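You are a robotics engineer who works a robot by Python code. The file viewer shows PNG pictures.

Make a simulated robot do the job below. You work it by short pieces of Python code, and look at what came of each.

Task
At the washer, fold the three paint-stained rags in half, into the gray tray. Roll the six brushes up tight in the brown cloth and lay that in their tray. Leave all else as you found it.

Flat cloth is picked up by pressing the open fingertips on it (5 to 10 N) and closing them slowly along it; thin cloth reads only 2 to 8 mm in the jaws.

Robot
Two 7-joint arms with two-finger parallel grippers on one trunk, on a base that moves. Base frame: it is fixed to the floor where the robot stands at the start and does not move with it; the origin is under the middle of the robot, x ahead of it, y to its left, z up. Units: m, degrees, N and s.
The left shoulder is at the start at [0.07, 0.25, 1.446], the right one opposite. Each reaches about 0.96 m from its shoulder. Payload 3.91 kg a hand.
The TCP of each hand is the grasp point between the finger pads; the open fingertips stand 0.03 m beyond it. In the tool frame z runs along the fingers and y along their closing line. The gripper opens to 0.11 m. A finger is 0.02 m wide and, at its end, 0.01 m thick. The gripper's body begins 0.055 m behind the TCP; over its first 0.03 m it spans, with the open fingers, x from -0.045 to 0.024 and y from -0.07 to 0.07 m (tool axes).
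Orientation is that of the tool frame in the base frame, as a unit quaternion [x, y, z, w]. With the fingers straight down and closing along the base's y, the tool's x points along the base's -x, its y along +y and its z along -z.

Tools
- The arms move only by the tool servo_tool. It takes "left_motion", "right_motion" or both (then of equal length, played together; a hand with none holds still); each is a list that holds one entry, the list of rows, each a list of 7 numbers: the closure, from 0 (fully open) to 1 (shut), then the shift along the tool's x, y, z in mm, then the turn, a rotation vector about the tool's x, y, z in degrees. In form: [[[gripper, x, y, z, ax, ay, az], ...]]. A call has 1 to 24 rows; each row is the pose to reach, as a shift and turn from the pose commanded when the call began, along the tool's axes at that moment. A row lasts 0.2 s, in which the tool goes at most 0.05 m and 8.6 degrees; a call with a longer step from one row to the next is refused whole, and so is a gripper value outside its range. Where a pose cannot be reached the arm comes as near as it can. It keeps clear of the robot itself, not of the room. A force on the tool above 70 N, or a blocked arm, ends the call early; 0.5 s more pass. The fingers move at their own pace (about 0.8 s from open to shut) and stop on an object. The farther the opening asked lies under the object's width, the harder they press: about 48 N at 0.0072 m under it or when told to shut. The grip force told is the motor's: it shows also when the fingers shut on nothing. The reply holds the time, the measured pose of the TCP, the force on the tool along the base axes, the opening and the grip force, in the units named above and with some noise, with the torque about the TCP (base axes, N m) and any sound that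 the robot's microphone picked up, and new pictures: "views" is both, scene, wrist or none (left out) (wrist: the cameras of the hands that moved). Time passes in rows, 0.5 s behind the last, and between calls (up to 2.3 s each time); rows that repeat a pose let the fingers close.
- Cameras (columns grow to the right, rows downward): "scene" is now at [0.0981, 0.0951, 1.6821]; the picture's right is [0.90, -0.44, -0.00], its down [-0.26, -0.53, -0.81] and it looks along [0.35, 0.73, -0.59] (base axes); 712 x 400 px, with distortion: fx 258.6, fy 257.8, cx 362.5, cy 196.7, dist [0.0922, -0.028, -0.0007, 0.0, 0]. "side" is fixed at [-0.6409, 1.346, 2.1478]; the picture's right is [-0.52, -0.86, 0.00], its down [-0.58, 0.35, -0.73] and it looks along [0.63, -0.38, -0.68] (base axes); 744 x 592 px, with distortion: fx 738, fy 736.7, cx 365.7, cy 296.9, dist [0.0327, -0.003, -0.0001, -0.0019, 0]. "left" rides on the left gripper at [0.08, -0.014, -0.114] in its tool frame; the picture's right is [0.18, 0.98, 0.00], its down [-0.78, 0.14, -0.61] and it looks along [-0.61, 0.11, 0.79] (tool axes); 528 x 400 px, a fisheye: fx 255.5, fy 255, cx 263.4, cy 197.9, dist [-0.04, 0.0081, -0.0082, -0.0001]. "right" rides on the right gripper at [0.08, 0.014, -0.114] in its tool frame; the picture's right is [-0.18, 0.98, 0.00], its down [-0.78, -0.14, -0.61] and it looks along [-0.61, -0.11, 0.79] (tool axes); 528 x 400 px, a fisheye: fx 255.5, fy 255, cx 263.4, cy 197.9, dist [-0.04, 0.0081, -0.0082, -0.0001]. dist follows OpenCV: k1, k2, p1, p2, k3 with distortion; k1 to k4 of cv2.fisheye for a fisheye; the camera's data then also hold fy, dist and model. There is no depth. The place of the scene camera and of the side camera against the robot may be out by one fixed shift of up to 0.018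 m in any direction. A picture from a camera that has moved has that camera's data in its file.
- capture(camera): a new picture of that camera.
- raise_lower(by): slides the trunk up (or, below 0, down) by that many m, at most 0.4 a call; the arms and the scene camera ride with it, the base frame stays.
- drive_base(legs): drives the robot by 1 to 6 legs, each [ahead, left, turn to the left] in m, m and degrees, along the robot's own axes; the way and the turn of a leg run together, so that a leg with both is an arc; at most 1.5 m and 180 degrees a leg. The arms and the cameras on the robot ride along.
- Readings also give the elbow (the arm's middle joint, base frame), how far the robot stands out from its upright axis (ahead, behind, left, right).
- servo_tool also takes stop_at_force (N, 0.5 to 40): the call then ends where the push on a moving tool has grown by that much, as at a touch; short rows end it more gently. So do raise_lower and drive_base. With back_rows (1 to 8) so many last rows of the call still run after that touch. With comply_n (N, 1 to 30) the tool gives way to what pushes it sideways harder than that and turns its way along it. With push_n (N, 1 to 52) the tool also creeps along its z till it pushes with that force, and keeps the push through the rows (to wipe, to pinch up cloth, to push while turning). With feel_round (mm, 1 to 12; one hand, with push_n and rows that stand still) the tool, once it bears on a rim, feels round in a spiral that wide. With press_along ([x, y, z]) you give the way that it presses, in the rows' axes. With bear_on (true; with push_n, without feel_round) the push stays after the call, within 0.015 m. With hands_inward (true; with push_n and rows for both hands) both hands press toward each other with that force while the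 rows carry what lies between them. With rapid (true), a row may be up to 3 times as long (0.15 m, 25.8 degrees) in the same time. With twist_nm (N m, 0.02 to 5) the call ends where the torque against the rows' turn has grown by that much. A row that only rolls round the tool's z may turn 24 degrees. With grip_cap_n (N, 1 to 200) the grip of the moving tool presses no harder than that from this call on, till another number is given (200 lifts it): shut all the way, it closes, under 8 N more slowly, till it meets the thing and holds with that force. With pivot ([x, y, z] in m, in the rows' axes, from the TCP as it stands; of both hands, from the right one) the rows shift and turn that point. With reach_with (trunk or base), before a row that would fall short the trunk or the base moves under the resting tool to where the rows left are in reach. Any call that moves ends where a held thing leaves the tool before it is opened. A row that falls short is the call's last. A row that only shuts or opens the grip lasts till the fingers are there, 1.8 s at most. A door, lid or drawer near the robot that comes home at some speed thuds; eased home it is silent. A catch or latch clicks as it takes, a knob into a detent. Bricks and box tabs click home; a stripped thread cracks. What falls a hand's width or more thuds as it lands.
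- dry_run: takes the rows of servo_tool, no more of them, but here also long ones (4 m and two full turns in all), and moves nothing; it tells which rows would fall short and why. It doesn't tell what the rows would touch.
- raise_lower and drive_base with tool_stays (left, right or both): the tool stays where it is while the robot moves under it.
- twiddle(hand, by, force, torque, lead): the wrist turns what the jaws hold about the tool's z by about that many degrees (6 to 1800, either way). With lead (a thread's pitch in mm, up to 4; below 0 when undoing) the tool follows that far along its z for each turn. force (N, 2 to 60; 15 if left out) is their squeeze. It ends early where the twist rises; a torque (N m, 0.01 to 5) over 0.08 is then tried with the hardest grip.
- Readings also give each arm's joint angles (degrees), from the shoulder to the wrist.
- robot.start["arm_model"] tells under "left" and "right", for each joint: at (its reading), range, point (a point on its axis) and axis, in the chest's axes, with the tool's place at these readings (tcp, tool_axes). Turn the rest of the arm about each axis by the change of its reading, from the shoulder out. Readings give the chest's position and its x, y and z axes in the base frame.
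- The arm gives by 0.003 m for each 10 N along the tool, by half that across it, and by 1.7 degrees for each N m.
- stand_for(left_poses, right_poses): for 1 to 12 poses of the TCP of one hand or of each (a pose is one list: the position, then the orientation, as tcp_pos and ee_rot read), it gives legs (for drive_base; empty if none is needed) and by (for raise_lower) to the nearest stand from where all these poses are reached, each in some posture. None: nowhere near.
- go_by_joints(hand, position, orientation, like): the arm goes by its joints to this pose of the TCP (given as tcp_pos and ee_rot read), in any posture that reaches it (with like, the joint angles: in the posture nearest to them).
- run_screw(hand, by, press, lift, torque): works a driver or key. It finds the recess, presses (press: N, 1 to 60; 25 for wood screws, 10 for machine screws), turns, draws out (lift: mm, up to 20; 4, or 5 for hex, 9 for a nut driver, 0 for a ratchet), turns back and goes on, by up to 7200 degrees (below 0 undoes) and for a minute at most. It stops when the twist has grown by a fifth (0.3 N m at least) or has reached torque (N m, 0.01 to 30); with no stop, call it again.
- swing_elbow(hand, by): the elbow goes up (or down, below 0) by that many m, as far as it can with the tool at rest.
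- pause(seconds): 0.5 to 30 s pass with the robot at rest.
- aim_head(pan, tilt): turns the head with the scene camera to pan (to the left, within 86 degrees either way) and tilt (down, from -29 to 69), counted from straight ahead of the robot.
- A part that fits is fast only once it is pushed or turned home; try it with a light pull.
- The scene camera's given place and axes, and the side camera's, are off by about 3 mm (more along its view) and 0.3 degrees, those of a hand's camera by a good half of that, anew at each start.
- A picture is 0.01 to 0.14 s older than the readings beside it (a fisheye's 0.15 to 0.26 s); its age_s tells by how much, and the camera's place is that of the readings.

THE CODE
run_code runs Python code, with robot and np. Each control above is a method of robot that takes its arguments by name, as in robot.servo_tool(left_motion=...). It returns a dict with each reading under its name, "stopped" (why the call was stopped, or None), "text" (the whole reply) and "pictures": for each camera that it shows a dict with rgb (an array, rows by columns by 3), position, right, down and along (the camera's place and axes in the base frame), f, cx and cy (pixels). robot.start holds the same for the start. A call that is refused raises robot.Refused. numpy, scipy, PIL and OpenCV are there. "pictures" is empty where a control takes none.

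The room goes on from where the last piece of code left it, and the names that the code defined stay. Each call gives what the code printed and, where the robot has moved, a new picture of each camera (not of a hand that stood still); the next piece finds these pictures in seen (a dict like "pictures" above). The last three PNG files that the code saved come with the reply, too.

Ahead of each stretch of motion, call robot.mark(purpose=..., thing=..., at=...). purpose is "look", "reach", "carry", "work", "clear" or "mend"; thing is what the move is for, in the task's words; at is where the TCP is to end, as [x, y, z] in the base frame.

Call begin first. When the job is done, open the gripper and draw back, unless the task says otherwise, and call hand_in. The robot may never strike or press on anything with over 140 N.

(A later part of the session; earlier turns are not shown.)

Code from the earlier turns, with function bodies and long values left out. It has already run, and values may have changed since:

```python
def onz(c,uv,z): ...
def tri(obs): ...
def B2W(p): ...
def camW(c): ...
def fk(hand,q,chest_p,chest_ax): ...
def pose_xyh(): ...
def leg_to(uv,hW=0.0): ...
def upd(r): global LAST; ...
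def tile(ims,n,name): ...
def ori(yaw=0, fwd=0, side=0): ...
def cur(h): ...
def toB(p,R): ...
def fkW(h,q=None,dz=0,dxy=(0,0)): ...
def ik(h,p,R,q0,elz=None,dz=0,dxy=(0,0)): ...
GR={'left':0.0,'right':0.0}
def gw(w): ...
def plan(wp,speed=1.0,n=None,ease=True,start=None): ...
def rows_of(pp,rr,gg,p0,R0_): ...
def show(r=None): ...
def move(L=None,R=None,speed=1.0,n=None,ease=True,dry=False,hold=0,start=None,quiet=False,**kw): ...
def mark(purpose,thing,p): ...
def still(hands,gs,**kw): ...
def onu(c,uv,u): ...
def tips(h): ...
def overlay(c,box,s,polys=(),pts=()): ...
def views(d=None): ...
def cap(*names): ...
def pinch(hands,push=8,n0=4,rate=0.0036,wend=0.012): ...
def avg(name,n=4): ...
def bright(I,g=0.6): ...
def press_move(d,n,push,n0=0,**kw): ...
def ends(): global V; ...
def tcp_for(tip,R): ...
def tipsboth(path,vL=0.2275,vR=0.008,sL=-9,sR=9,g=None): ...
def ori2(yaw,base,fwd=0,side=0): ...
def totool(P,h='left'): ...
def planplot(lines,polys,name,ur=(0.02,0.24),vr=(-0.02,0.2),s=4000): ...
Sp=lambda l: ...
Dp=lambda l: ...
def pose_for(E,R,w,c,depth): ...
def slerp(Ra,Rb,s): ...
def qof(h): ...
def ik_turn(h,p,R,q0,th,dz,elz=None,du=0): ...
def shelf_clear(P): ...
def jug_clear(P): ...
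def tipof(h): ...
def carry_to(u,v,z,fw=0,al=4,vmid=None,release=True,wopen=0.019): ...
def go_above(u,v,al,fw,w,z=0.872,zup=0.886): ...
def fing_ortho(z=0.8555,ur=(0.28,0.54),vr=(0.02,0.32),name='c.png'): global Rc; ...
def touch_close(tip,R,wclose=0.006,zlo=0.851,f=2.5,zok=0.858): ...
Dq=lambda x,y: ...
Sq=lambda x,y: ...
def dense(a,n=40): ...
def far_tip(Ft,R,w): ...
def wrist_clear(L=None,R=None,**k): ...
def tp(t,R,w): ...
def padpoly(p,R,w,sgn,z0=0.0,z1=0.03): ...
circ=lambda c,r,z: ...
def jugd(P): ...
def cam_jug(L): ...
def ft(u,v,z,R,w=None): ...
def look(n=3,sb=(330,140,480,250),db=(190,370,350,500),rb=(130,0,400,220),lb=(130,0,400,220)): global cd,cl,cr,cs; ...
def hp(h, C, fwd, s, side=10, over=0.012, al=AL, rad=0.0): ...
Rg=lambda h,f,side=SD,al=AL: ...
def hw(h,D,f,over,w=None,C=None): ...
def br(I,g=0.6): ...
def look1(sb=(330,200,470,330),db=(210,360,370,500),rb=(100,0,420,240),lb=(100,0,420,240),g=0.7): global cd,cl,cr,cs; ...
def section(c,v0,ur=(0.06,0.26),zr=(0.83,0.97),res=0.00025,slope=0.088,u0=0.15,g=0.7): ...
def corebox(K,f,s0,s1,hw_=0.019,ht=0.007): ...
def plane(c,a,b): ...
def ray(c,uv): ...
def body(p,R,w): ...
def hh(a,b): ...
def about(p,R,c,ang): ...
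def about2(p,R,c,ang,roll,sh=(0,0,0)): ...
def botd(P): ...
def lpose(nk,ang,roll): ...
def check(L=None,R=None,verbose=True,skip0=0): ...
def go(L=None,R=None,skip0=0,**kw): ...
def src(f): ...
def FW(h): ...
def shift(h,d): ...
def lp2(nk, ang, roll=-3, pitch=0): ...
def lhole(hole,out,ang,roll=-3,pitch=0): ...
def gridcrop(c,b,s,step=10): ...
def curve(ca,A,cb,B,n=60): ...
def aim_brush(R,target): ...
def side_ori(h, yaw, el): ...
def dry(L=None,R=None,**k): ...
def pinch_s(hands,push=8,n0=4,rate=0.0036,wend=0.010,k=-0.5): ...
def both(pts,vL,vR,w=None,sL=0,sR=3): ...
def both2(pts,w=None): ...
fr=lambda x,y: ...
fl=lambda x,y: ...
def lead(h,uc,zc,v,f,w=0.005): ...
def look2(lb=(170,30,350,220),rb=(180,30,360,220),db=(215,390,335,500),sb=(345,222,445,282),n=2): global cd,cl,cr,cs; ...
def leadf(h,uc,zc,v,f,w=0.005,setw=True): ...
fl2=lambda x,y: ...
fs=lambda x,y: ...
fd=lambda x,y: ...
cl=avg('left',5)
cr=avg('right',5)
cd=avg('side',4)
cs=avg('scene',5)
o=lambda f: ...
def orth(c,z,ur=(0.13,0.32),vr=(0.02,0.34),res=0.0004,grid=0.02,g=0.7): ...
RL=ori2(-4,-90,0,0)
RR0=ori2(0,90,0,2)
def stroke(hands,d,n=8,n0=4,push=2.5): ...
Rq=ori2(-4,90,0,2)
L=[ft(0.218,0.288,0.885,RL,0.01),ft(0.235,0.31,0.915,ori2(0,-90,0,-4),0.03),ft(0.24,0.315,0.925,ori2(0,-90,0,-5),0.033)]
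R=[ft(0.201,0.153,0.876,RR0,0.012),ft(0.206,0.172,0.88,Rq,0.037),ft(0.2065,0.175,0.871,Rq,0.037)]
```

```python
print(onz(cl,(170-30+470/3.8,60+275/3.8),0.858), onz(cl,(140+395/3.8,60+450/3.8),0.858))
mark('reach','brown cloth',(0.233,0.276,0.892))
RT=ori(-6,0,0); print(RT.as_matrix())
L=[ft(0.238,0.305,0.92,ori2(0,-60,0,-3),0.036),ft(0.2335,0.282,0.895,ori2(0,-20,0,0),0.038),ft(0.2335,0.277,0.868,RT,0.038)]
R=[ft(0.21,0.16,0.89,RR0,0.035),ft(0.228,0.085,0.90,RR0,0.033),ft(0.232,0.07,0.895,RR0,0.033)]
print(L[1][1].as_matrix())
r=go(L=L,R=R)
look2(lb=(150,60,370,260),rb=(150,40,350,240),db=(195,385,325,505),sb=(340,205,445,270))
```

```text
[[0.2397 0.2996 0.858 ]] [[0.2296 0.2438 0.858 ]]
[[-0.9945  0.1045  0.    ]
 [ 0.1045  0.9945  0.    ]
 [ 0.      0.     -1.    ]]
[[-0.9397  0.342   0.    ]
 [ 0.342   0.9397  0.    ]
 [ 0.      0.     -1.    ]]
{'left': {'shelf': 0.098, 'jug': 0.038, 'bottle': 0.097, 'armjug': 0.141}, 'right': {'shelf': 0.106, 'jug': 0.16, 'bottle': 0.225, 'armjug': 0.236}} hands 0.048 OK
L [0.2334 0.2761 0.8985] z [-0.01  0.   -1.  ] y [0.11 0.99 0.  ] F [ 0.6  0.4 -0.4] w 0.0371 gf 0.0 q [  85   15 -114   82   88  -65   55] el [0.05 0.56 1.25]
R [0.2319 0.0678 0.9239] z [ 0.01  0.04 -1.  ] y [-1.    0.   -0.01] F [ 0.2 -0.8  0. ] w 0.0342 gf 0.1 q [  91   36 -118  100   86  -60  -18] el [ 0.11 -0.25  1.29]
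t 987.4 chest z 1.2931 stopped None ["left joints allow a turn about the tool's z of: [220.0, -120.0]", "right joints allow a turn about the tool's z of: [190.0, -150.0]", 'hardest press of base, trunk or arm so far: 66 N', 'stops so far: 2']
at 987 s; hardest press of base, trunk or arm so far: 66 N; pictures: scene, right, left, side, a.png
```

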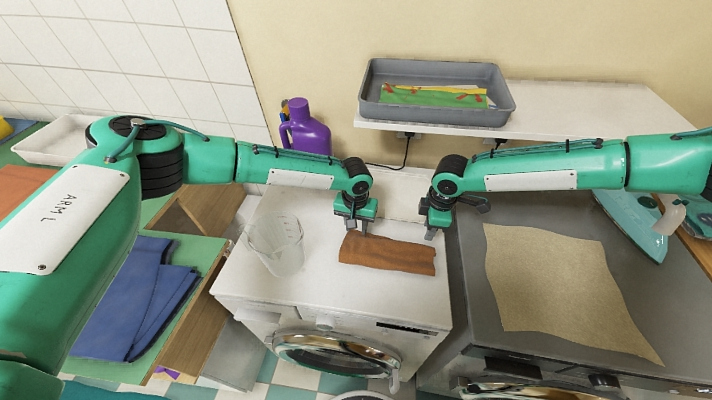

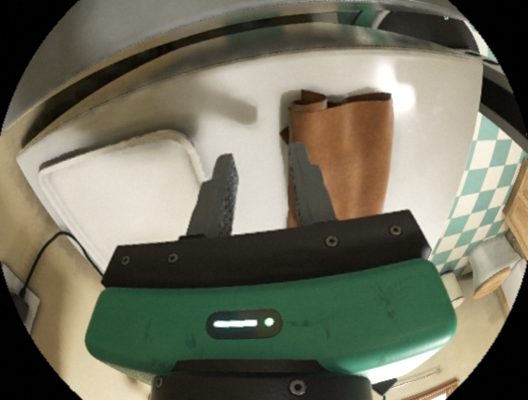

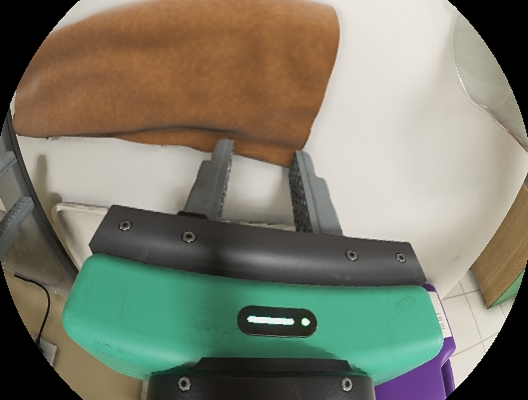

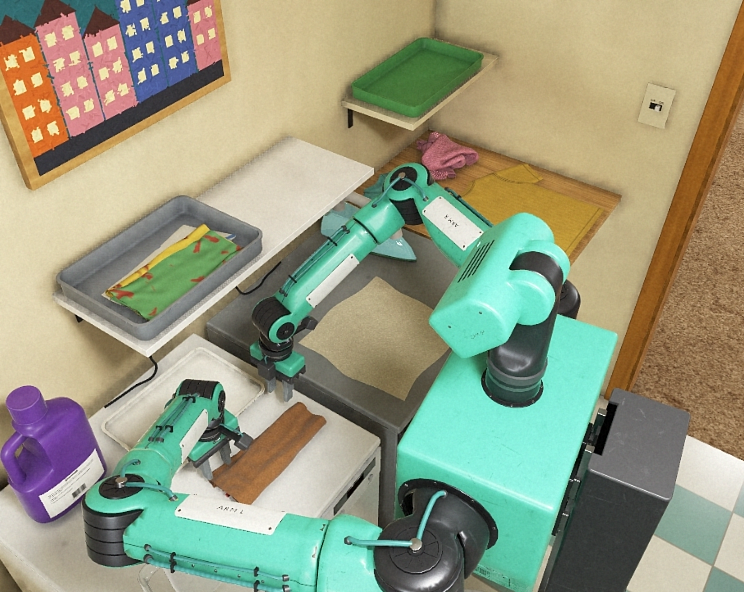

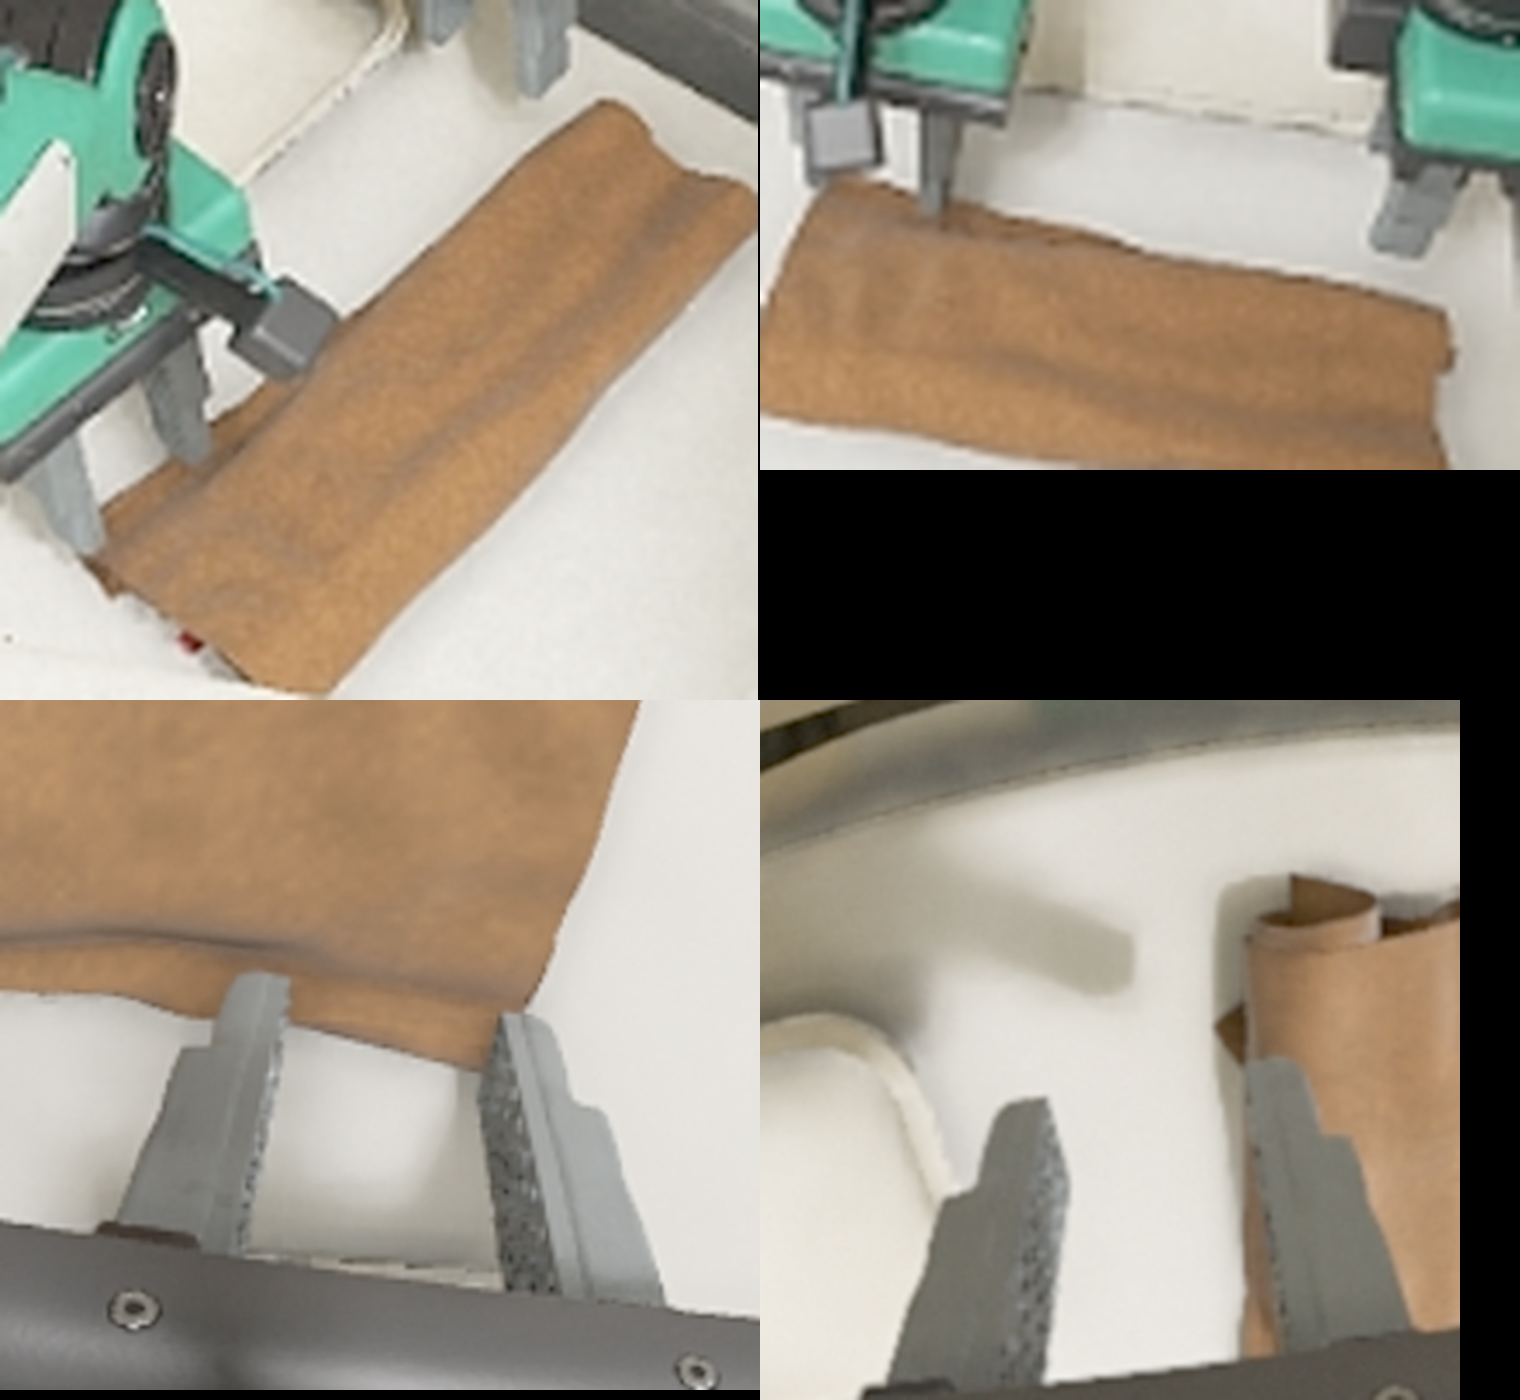

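```python
def pinch_d(dirs,push=8,n0=4,rate=0.0036,wend=0.010,**kw):
    args={}; hands=list(dirs)
    w0={h:(1-GR[h])*0.11 for h in hands}; n=int(np.ceil((max(w0.values())-wend)/rate))
    for h in hands:
        p,R=cur(h); ws=[w0[h]]*n0+list(np.linspace(w0[h],wend,n+1)[1:])
        rows=[[gw(w),*(R.inv().apply(np.array(dirs[h],float)*(w0[h]-w))*1000).tolist(),0,0,0] for w in ws]
        rows.append([1.0]+rows[-1][1:]); args[h+'_motion']=[rows]
    r=upd(robot.servo_tool(**args,push_n=push,**kw))
    for h in hands: GR[h]=1.0
    show(r); return r
mark('mend','brown cloth',(0.231,0.265,0.885))
r=go(L=[ft(0.2318,0.274,0.860,RT,0.038)],n=2,quiet=True)
r=pinch_d({'left':(-0.04,-0.4,0)},push=7)
print(tipof('left'))
look2(lb=(150,60,370,260),rb=(150,40,350,240),db=(195,385,325,505),sb=(340,205,445,270))
```

```text
{'left': {'shelf': 0.116, 'jug': 0.057, 'bottle': 0.139, 'armjug': 0.132}} hands 0.09 OK
L [0.2315 0.2634 0.8852] z [ 0.01 -0.   -1.  ] y [0.1  0.99 0.  ] F [0.7 1.6 6.2] w 0.0026 gf 21.6 q [  83   13 -113   81   86  -64   57] el [0.05 0.55 1.24]
R [0.2319 0.0679 0.9243] z [ 0.01  0.04 -1.  ] y [-1.    0.   -0.01] F [-0.  -0.5 -0.3] w 0.0342 gf 0.1 q [  91   36 -118  100   86  -60  -18] el [ 0.11 -0.25  1.29]
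t 996.0 chest z 1.2932 stopped None ["left joints allow a turn about the tool's z of: [220.0, -120.0]", 'hardest press of base, trunk or arm so far: 66 N', 'stops so far: 2']
[0.2318 0.2634 0.8552]
at 996 s; hardest press of base, trunk or arm so far: 66 N; pictures: scene, left, side, a.png
```

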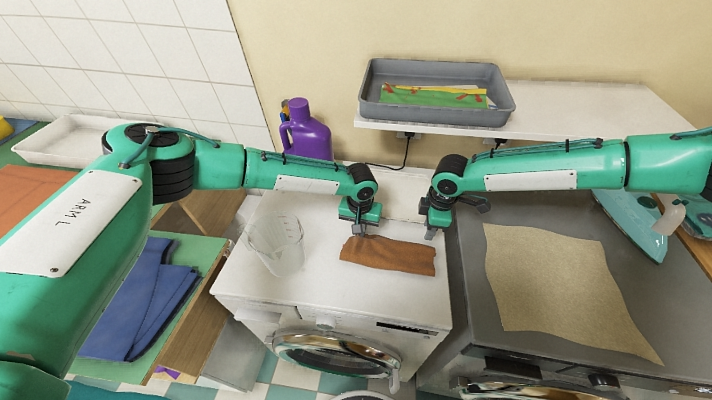

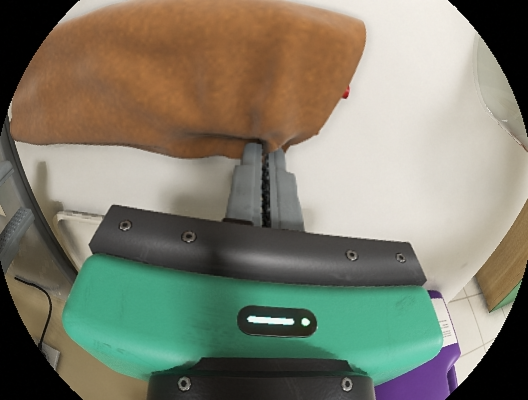

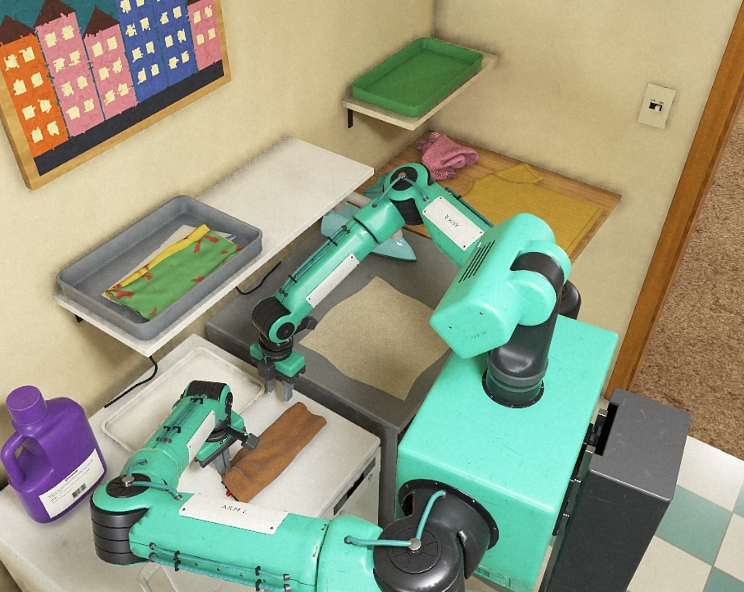

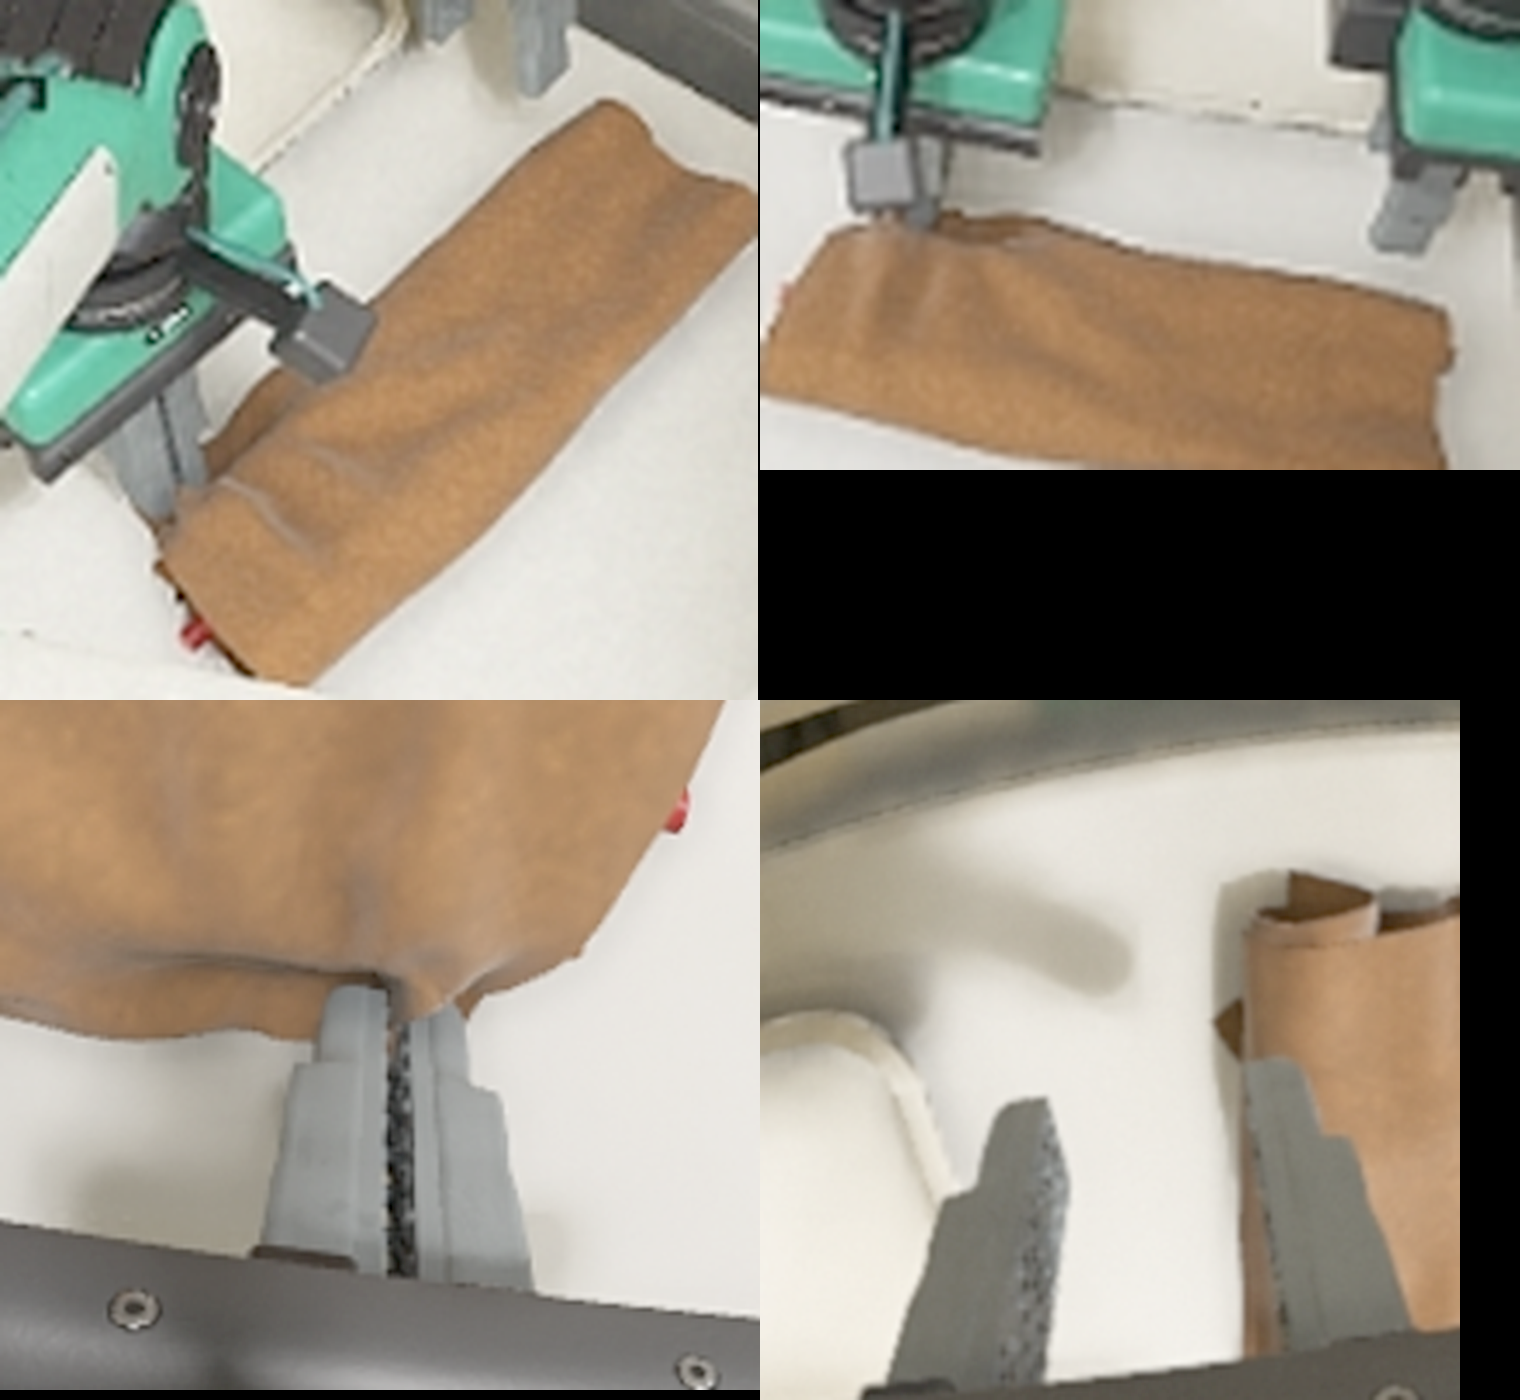

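```python
mark('mend','brown cloth',(0.222,0.263,0.957))
r=go(L=[ft(0.232,0.263,0.89,RT),ft(0.222,0.263,0.927,RT)],n=8)
look2(lb=(60,0,420,260),rb=(150,40,350,260),db=(195,385,325,505),sb=(335,200,445,272))
```

```text
{'left': {'shelf': 0.106, 'jug': 0.07, 'bottle': 0.144, 'armjug': 0.156}} hands 0.078 OK
L [0.2216 0.2626 0.9543] z [-0. -0. -1.] y [ 0.1   0.99 -0.  ] F [ 0.2  0.  -0.8] w 0.0026 gf 21.9 q [  89   16 -111   88   90  -69   59] el [0.05 0.57 1.28]
R [0.2321 0.0678 0.9241] z [ 0.01  0.04 -1.  ] y [-1.    0.   -0.01] F [ 0.2 -0.5 -0.2] w 0.0342 gf 0.1 q [  91   36 -118  100   86  -60  -18] el [ 0.11 -0.25  1.29]
t 998.0 chest z 1.292 stopped None ["left joints allow a turn about the tool's z of: [230.0, -110.0]", 'hardest press of base, trunk or arm so far: 66 N', 'stops so far: 2']
at 998 s; hardest press of base, trunk or arm so far: 66 N; pictures: scene, left, side, a.png
```

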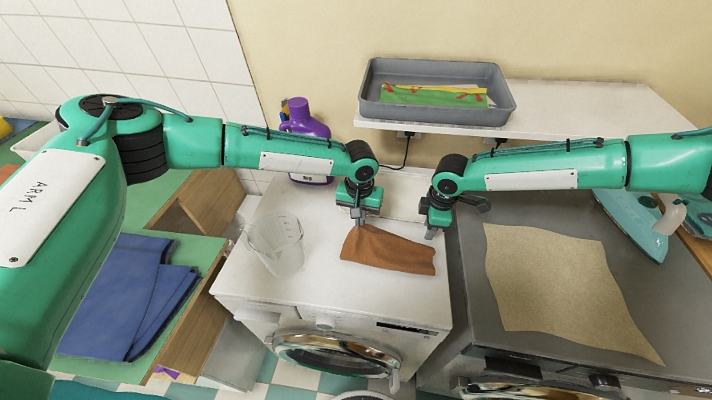

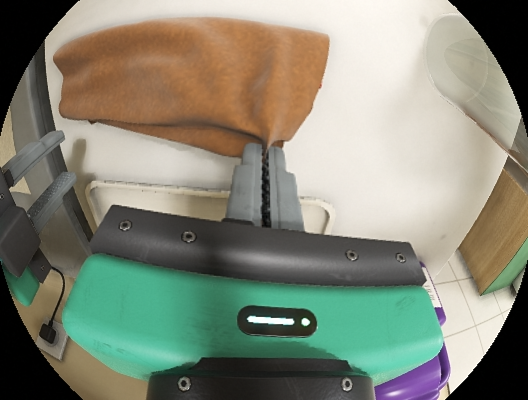

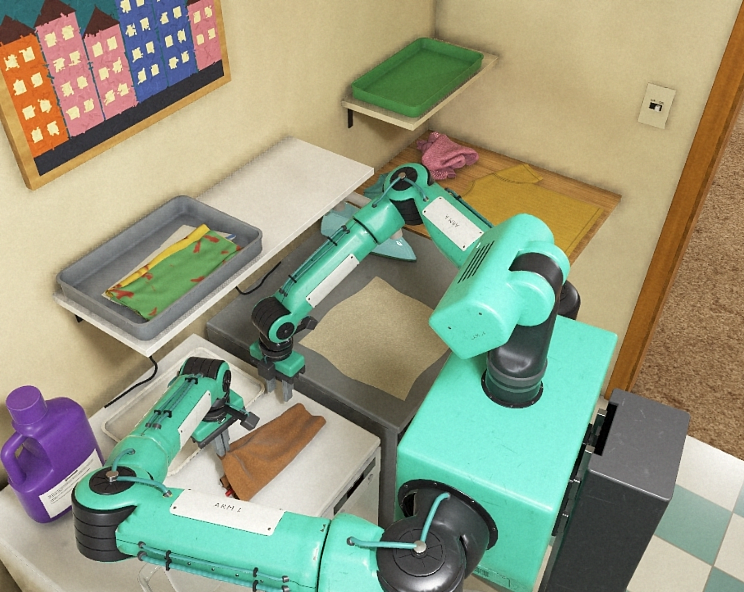

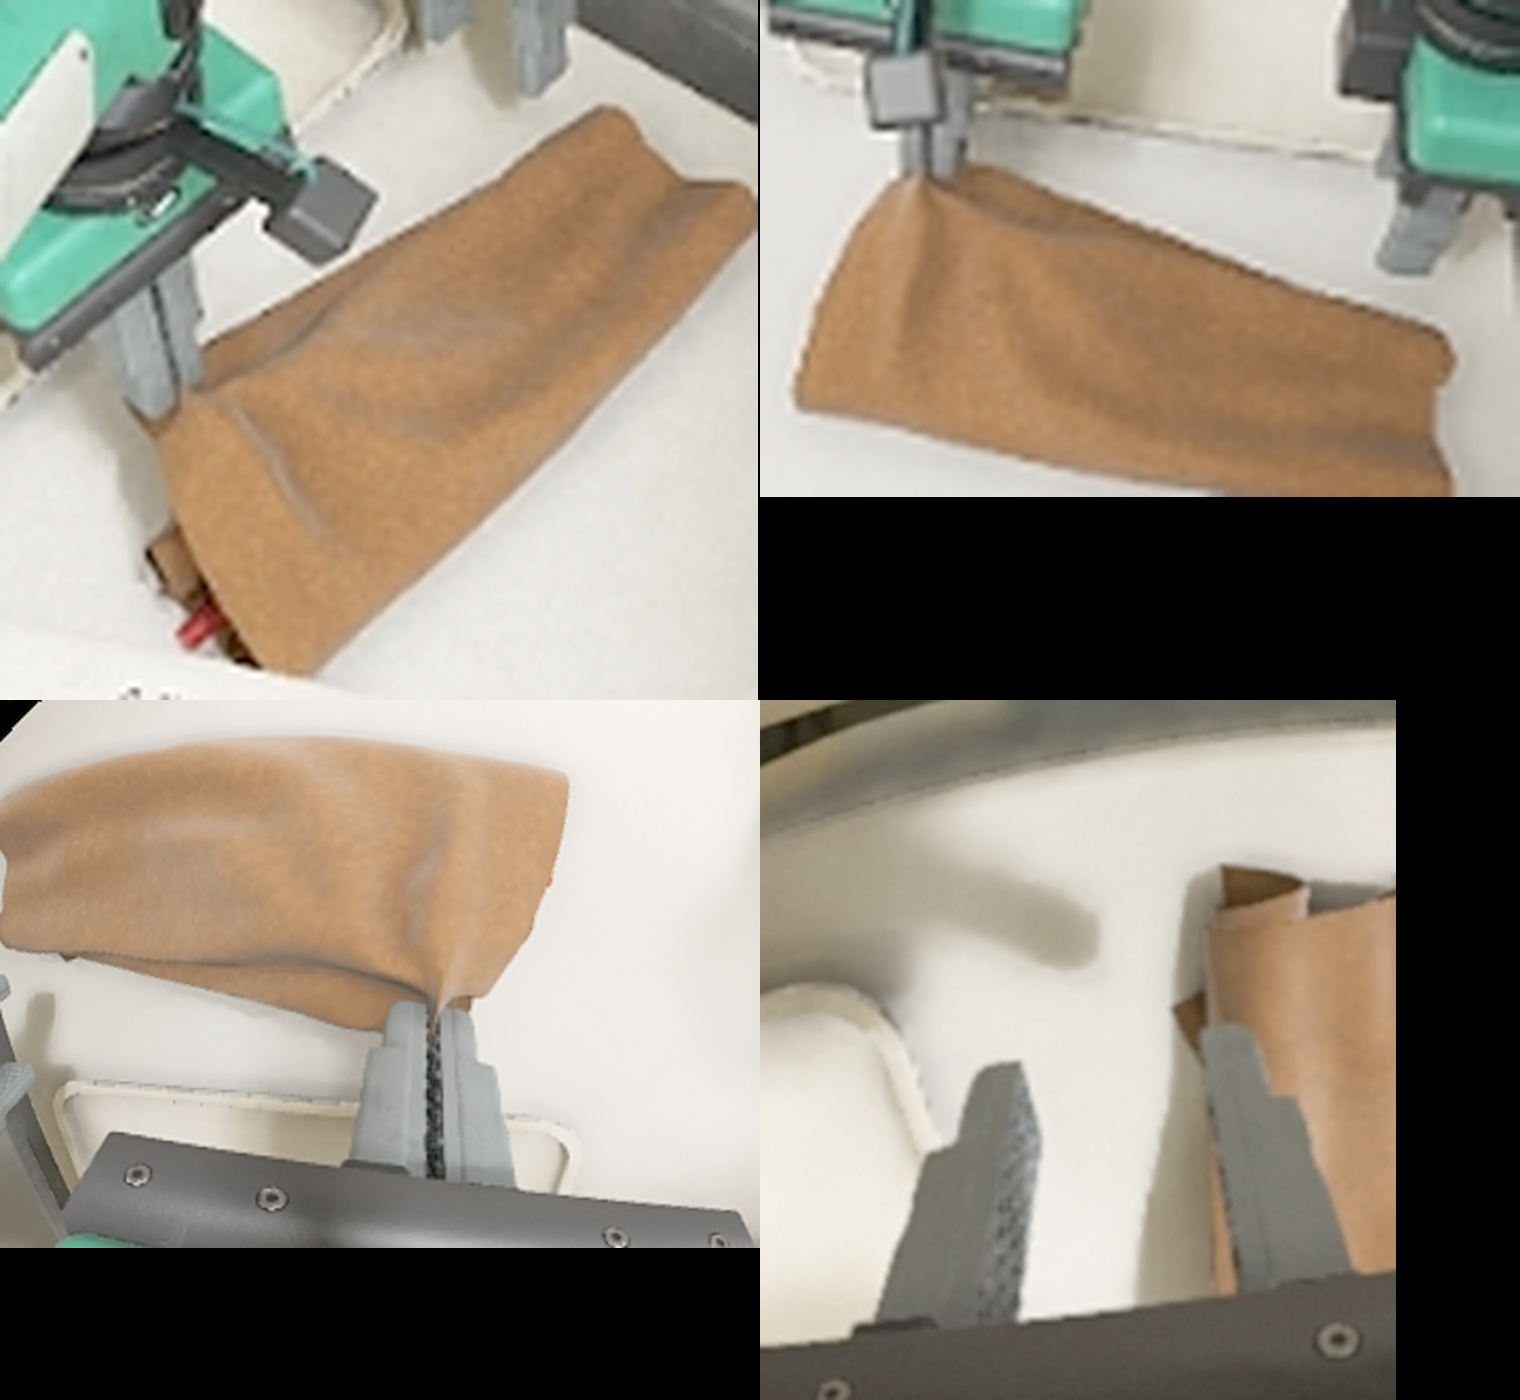

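```python
mark('mend','brown cloth',(0.14,0.268,1.0))
r=go(L=[ft(0.19,0.266,0.957,RT),ft(0.14,0.268,0.972,RT)],n=8)
look2(lb=(40,0,420,260),rb=(150,40,380,260),db=(195,385,335,515),sb=(335,200,445,282))
```

```text
{'left': {'shelf': 0.124, 'jug': 0.059, 'bottle': 0.168, 'armjug': 0.207}} hands 0.083 OK
L [0.1402 0.2682 1.0023] z [ 0.  0. -1.] y [0.11 0.99 0.  ] F [ 0.3  0.2 -0.5] w 0.0026 gf 21.6 q [  94   22 -110  106   88  -71   70] el [0.03 0.6  1.32]
R [0.232  0.0681 0.9241] z [ 0.01  0.04 -1.  ] y [-1.    0.   -0.01] F [ 0.3 -0.8 -0.1] w 0.0342 gf 0.0 q [  90   36 -118  100   86  -60  -18] el [ 0.11 -0.25  1.29]
t 1000.0 chest z 1.2945 stopped None ["left joints allow a turn about the tool's z of: [240.0, -100.0]", 'hardest press of base, trunk or arm so far: 66 N', 'stops so far: 2']
at 1001 s; hardest press of base, trunk or arm so far: 66 N; pictures: scene, left, side, a.png
```

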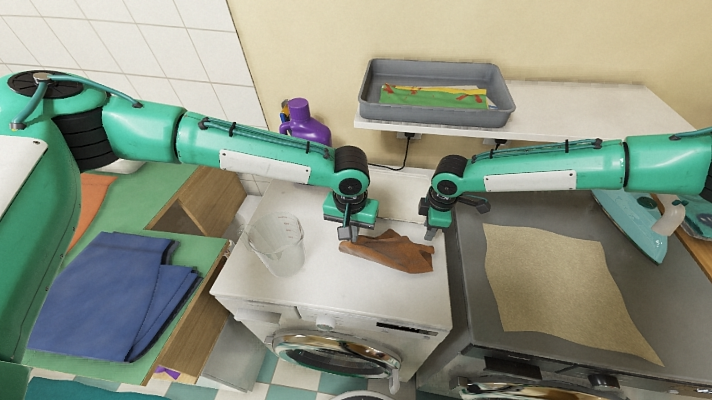

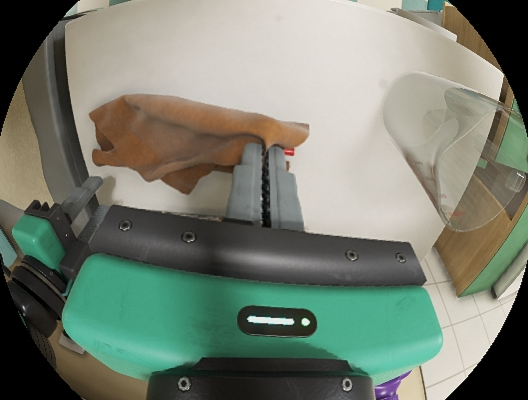

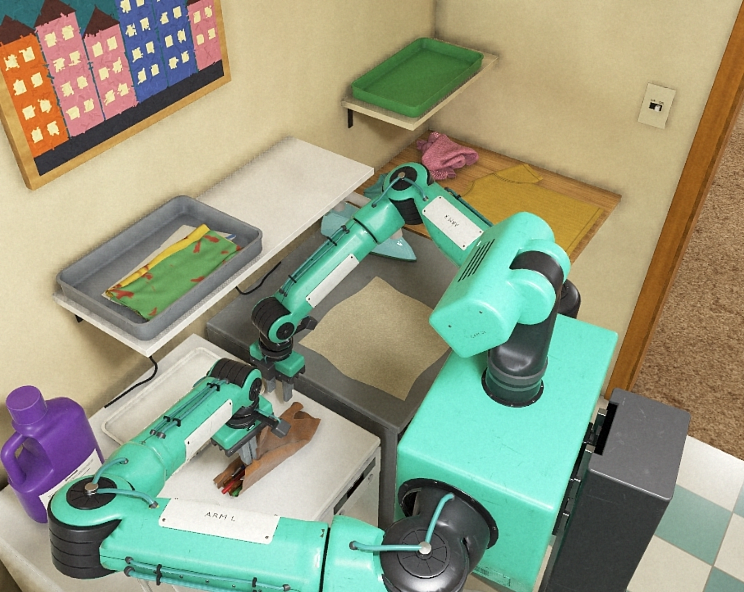

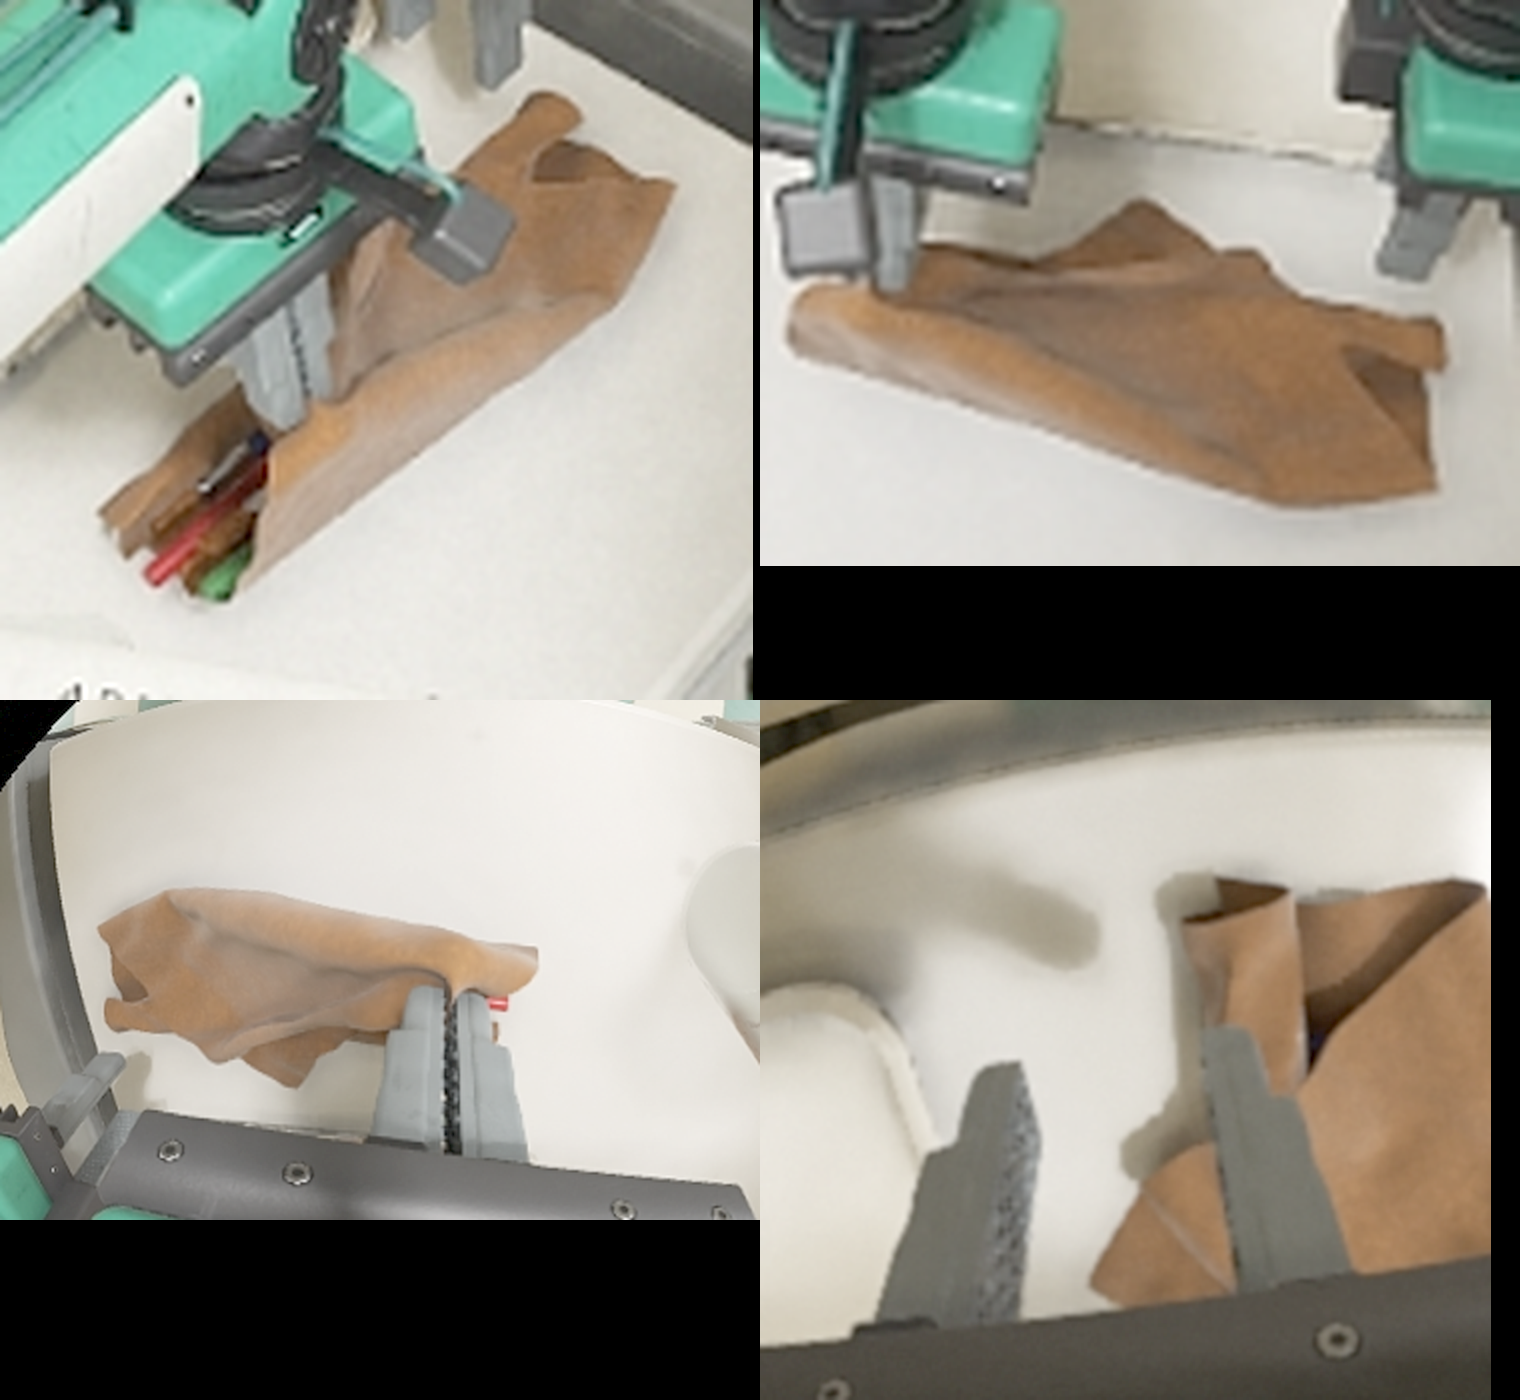

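```python
tile([orth(cl,0.857,(0.10,0.29)),orth(cr,0.852,(0.10,0.29)),orth(cs,0.857,(0.10,0.29)),orth(cd,0.857,(0.10,0.29))],2,'b.png')
print(tri([(cl,(40+297/2,387/2)),(cs,(335+380/6.9,200+200/6.9))]))
print(tri([(cl,(40+218/2,361/2)),(cs,(335+495/6.9,200+250/6.9))]))
```

```text
(array([0.2657, 0.175 , 0.8456]), [0.0016, 0.0016])
(array([0.2398, 0.1243, 0.8556]), [0.0017, 0.0017])
at 1001 s; hardest press of base, trunk or arm so far: 66 N; pictures: b.png
```

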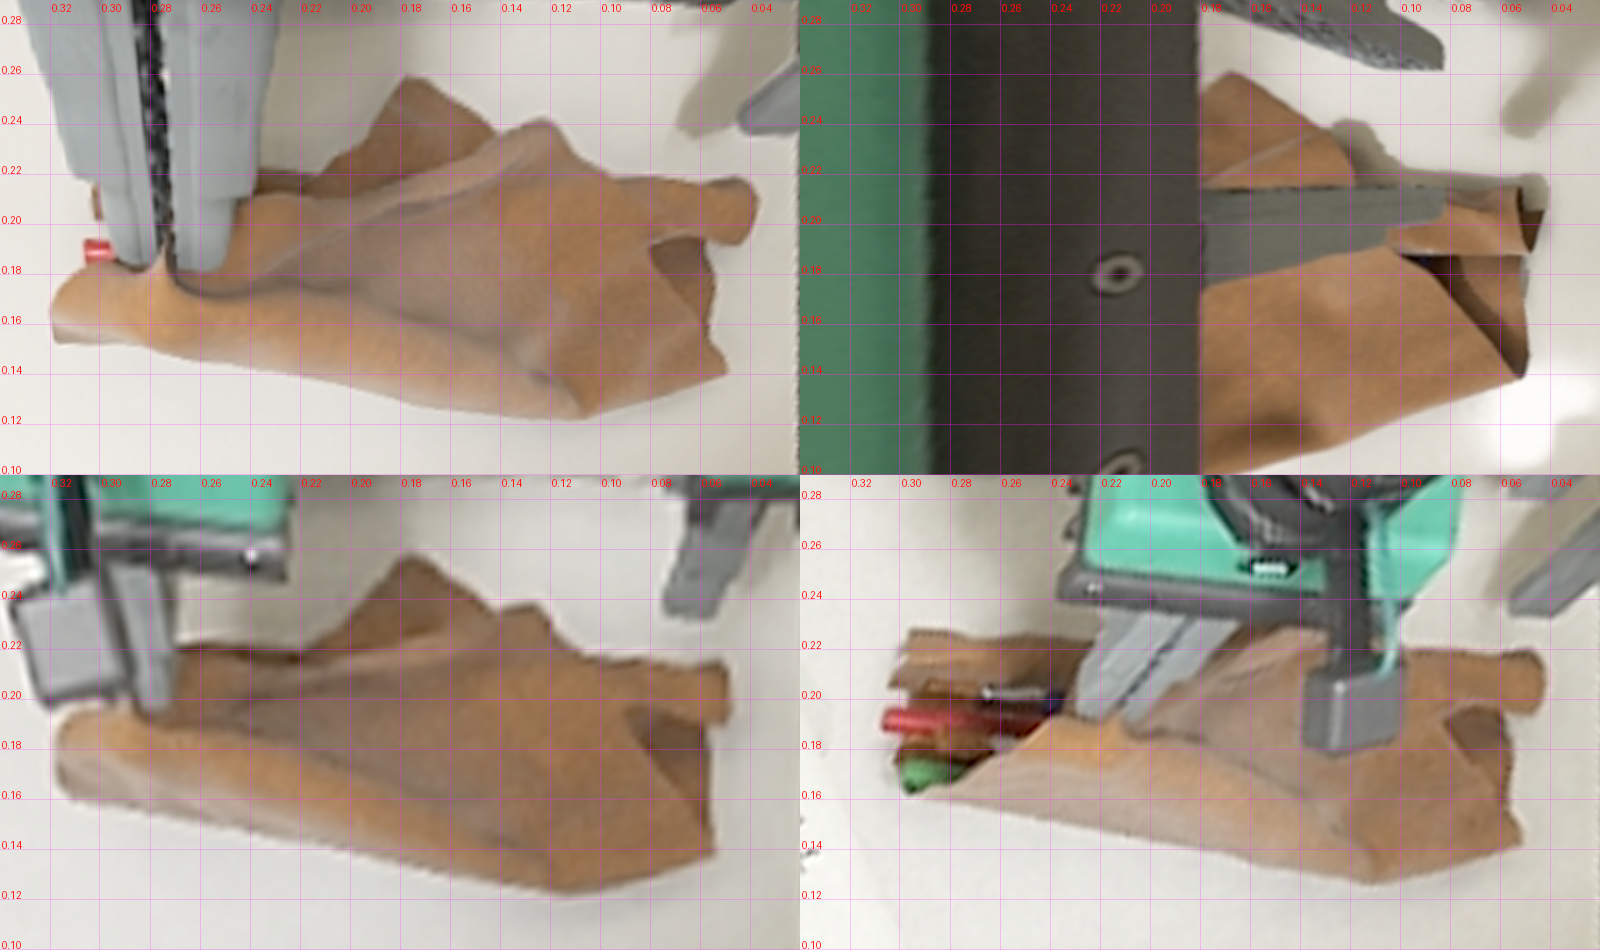

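```python
mark('reach','brown cloth',(0.248,0.171,0.884))
Rq=ori2(-5,90,0,6)
r=go(R=[ft(0.246,0.13,0.895,Rq,0.027),ft(0.2505,0.168,0.88,Rq,0.025),ft(0.2495,0.171,0.857,Rq,0.025)])
look2(lb=(40,60,330,260),rb=(170,60,350,240),db=(215,385,335,495),sb=(335,200,445,282))
```

```text
{'right': {'shelf': 0.093, 'jug': 0.181, 'bottle': 0.216, 'armjug': 0.259}} hands 0.048 OK
L [0.1402 0.2682 1.0021] z [-0.  0. -1.] y [0.11 0.99 0.  ] F [ 0.6  0.2 -0.7] w 0.0026 gf 21.8 q [  94   22 -110  106   88  -71   70] el [0.03 0.6  1.31]
R [0.2487 0.1686 0.8867] z [ 0.01  0.1  -0.99] y [-1.    0.08  0.  ] F [ 0.3 -0.6 -0.3] w 0.0261 gf 0.0 q [  85   23 -115   88   87  -57  -12] el [ 0.13 -0.16  1.25]
t 1003.0 chest z 1.2935 stopped None ["right joints allow a turn about the tool's z of: [180.0, -160.0]", 'hardest press of base, trunk or arm so far: 66 N', 'stops so far: 2']
at 1004 s; hardest press of base, trunk or arm so far: 66 N; pictures: scene, right, side, a.png
```

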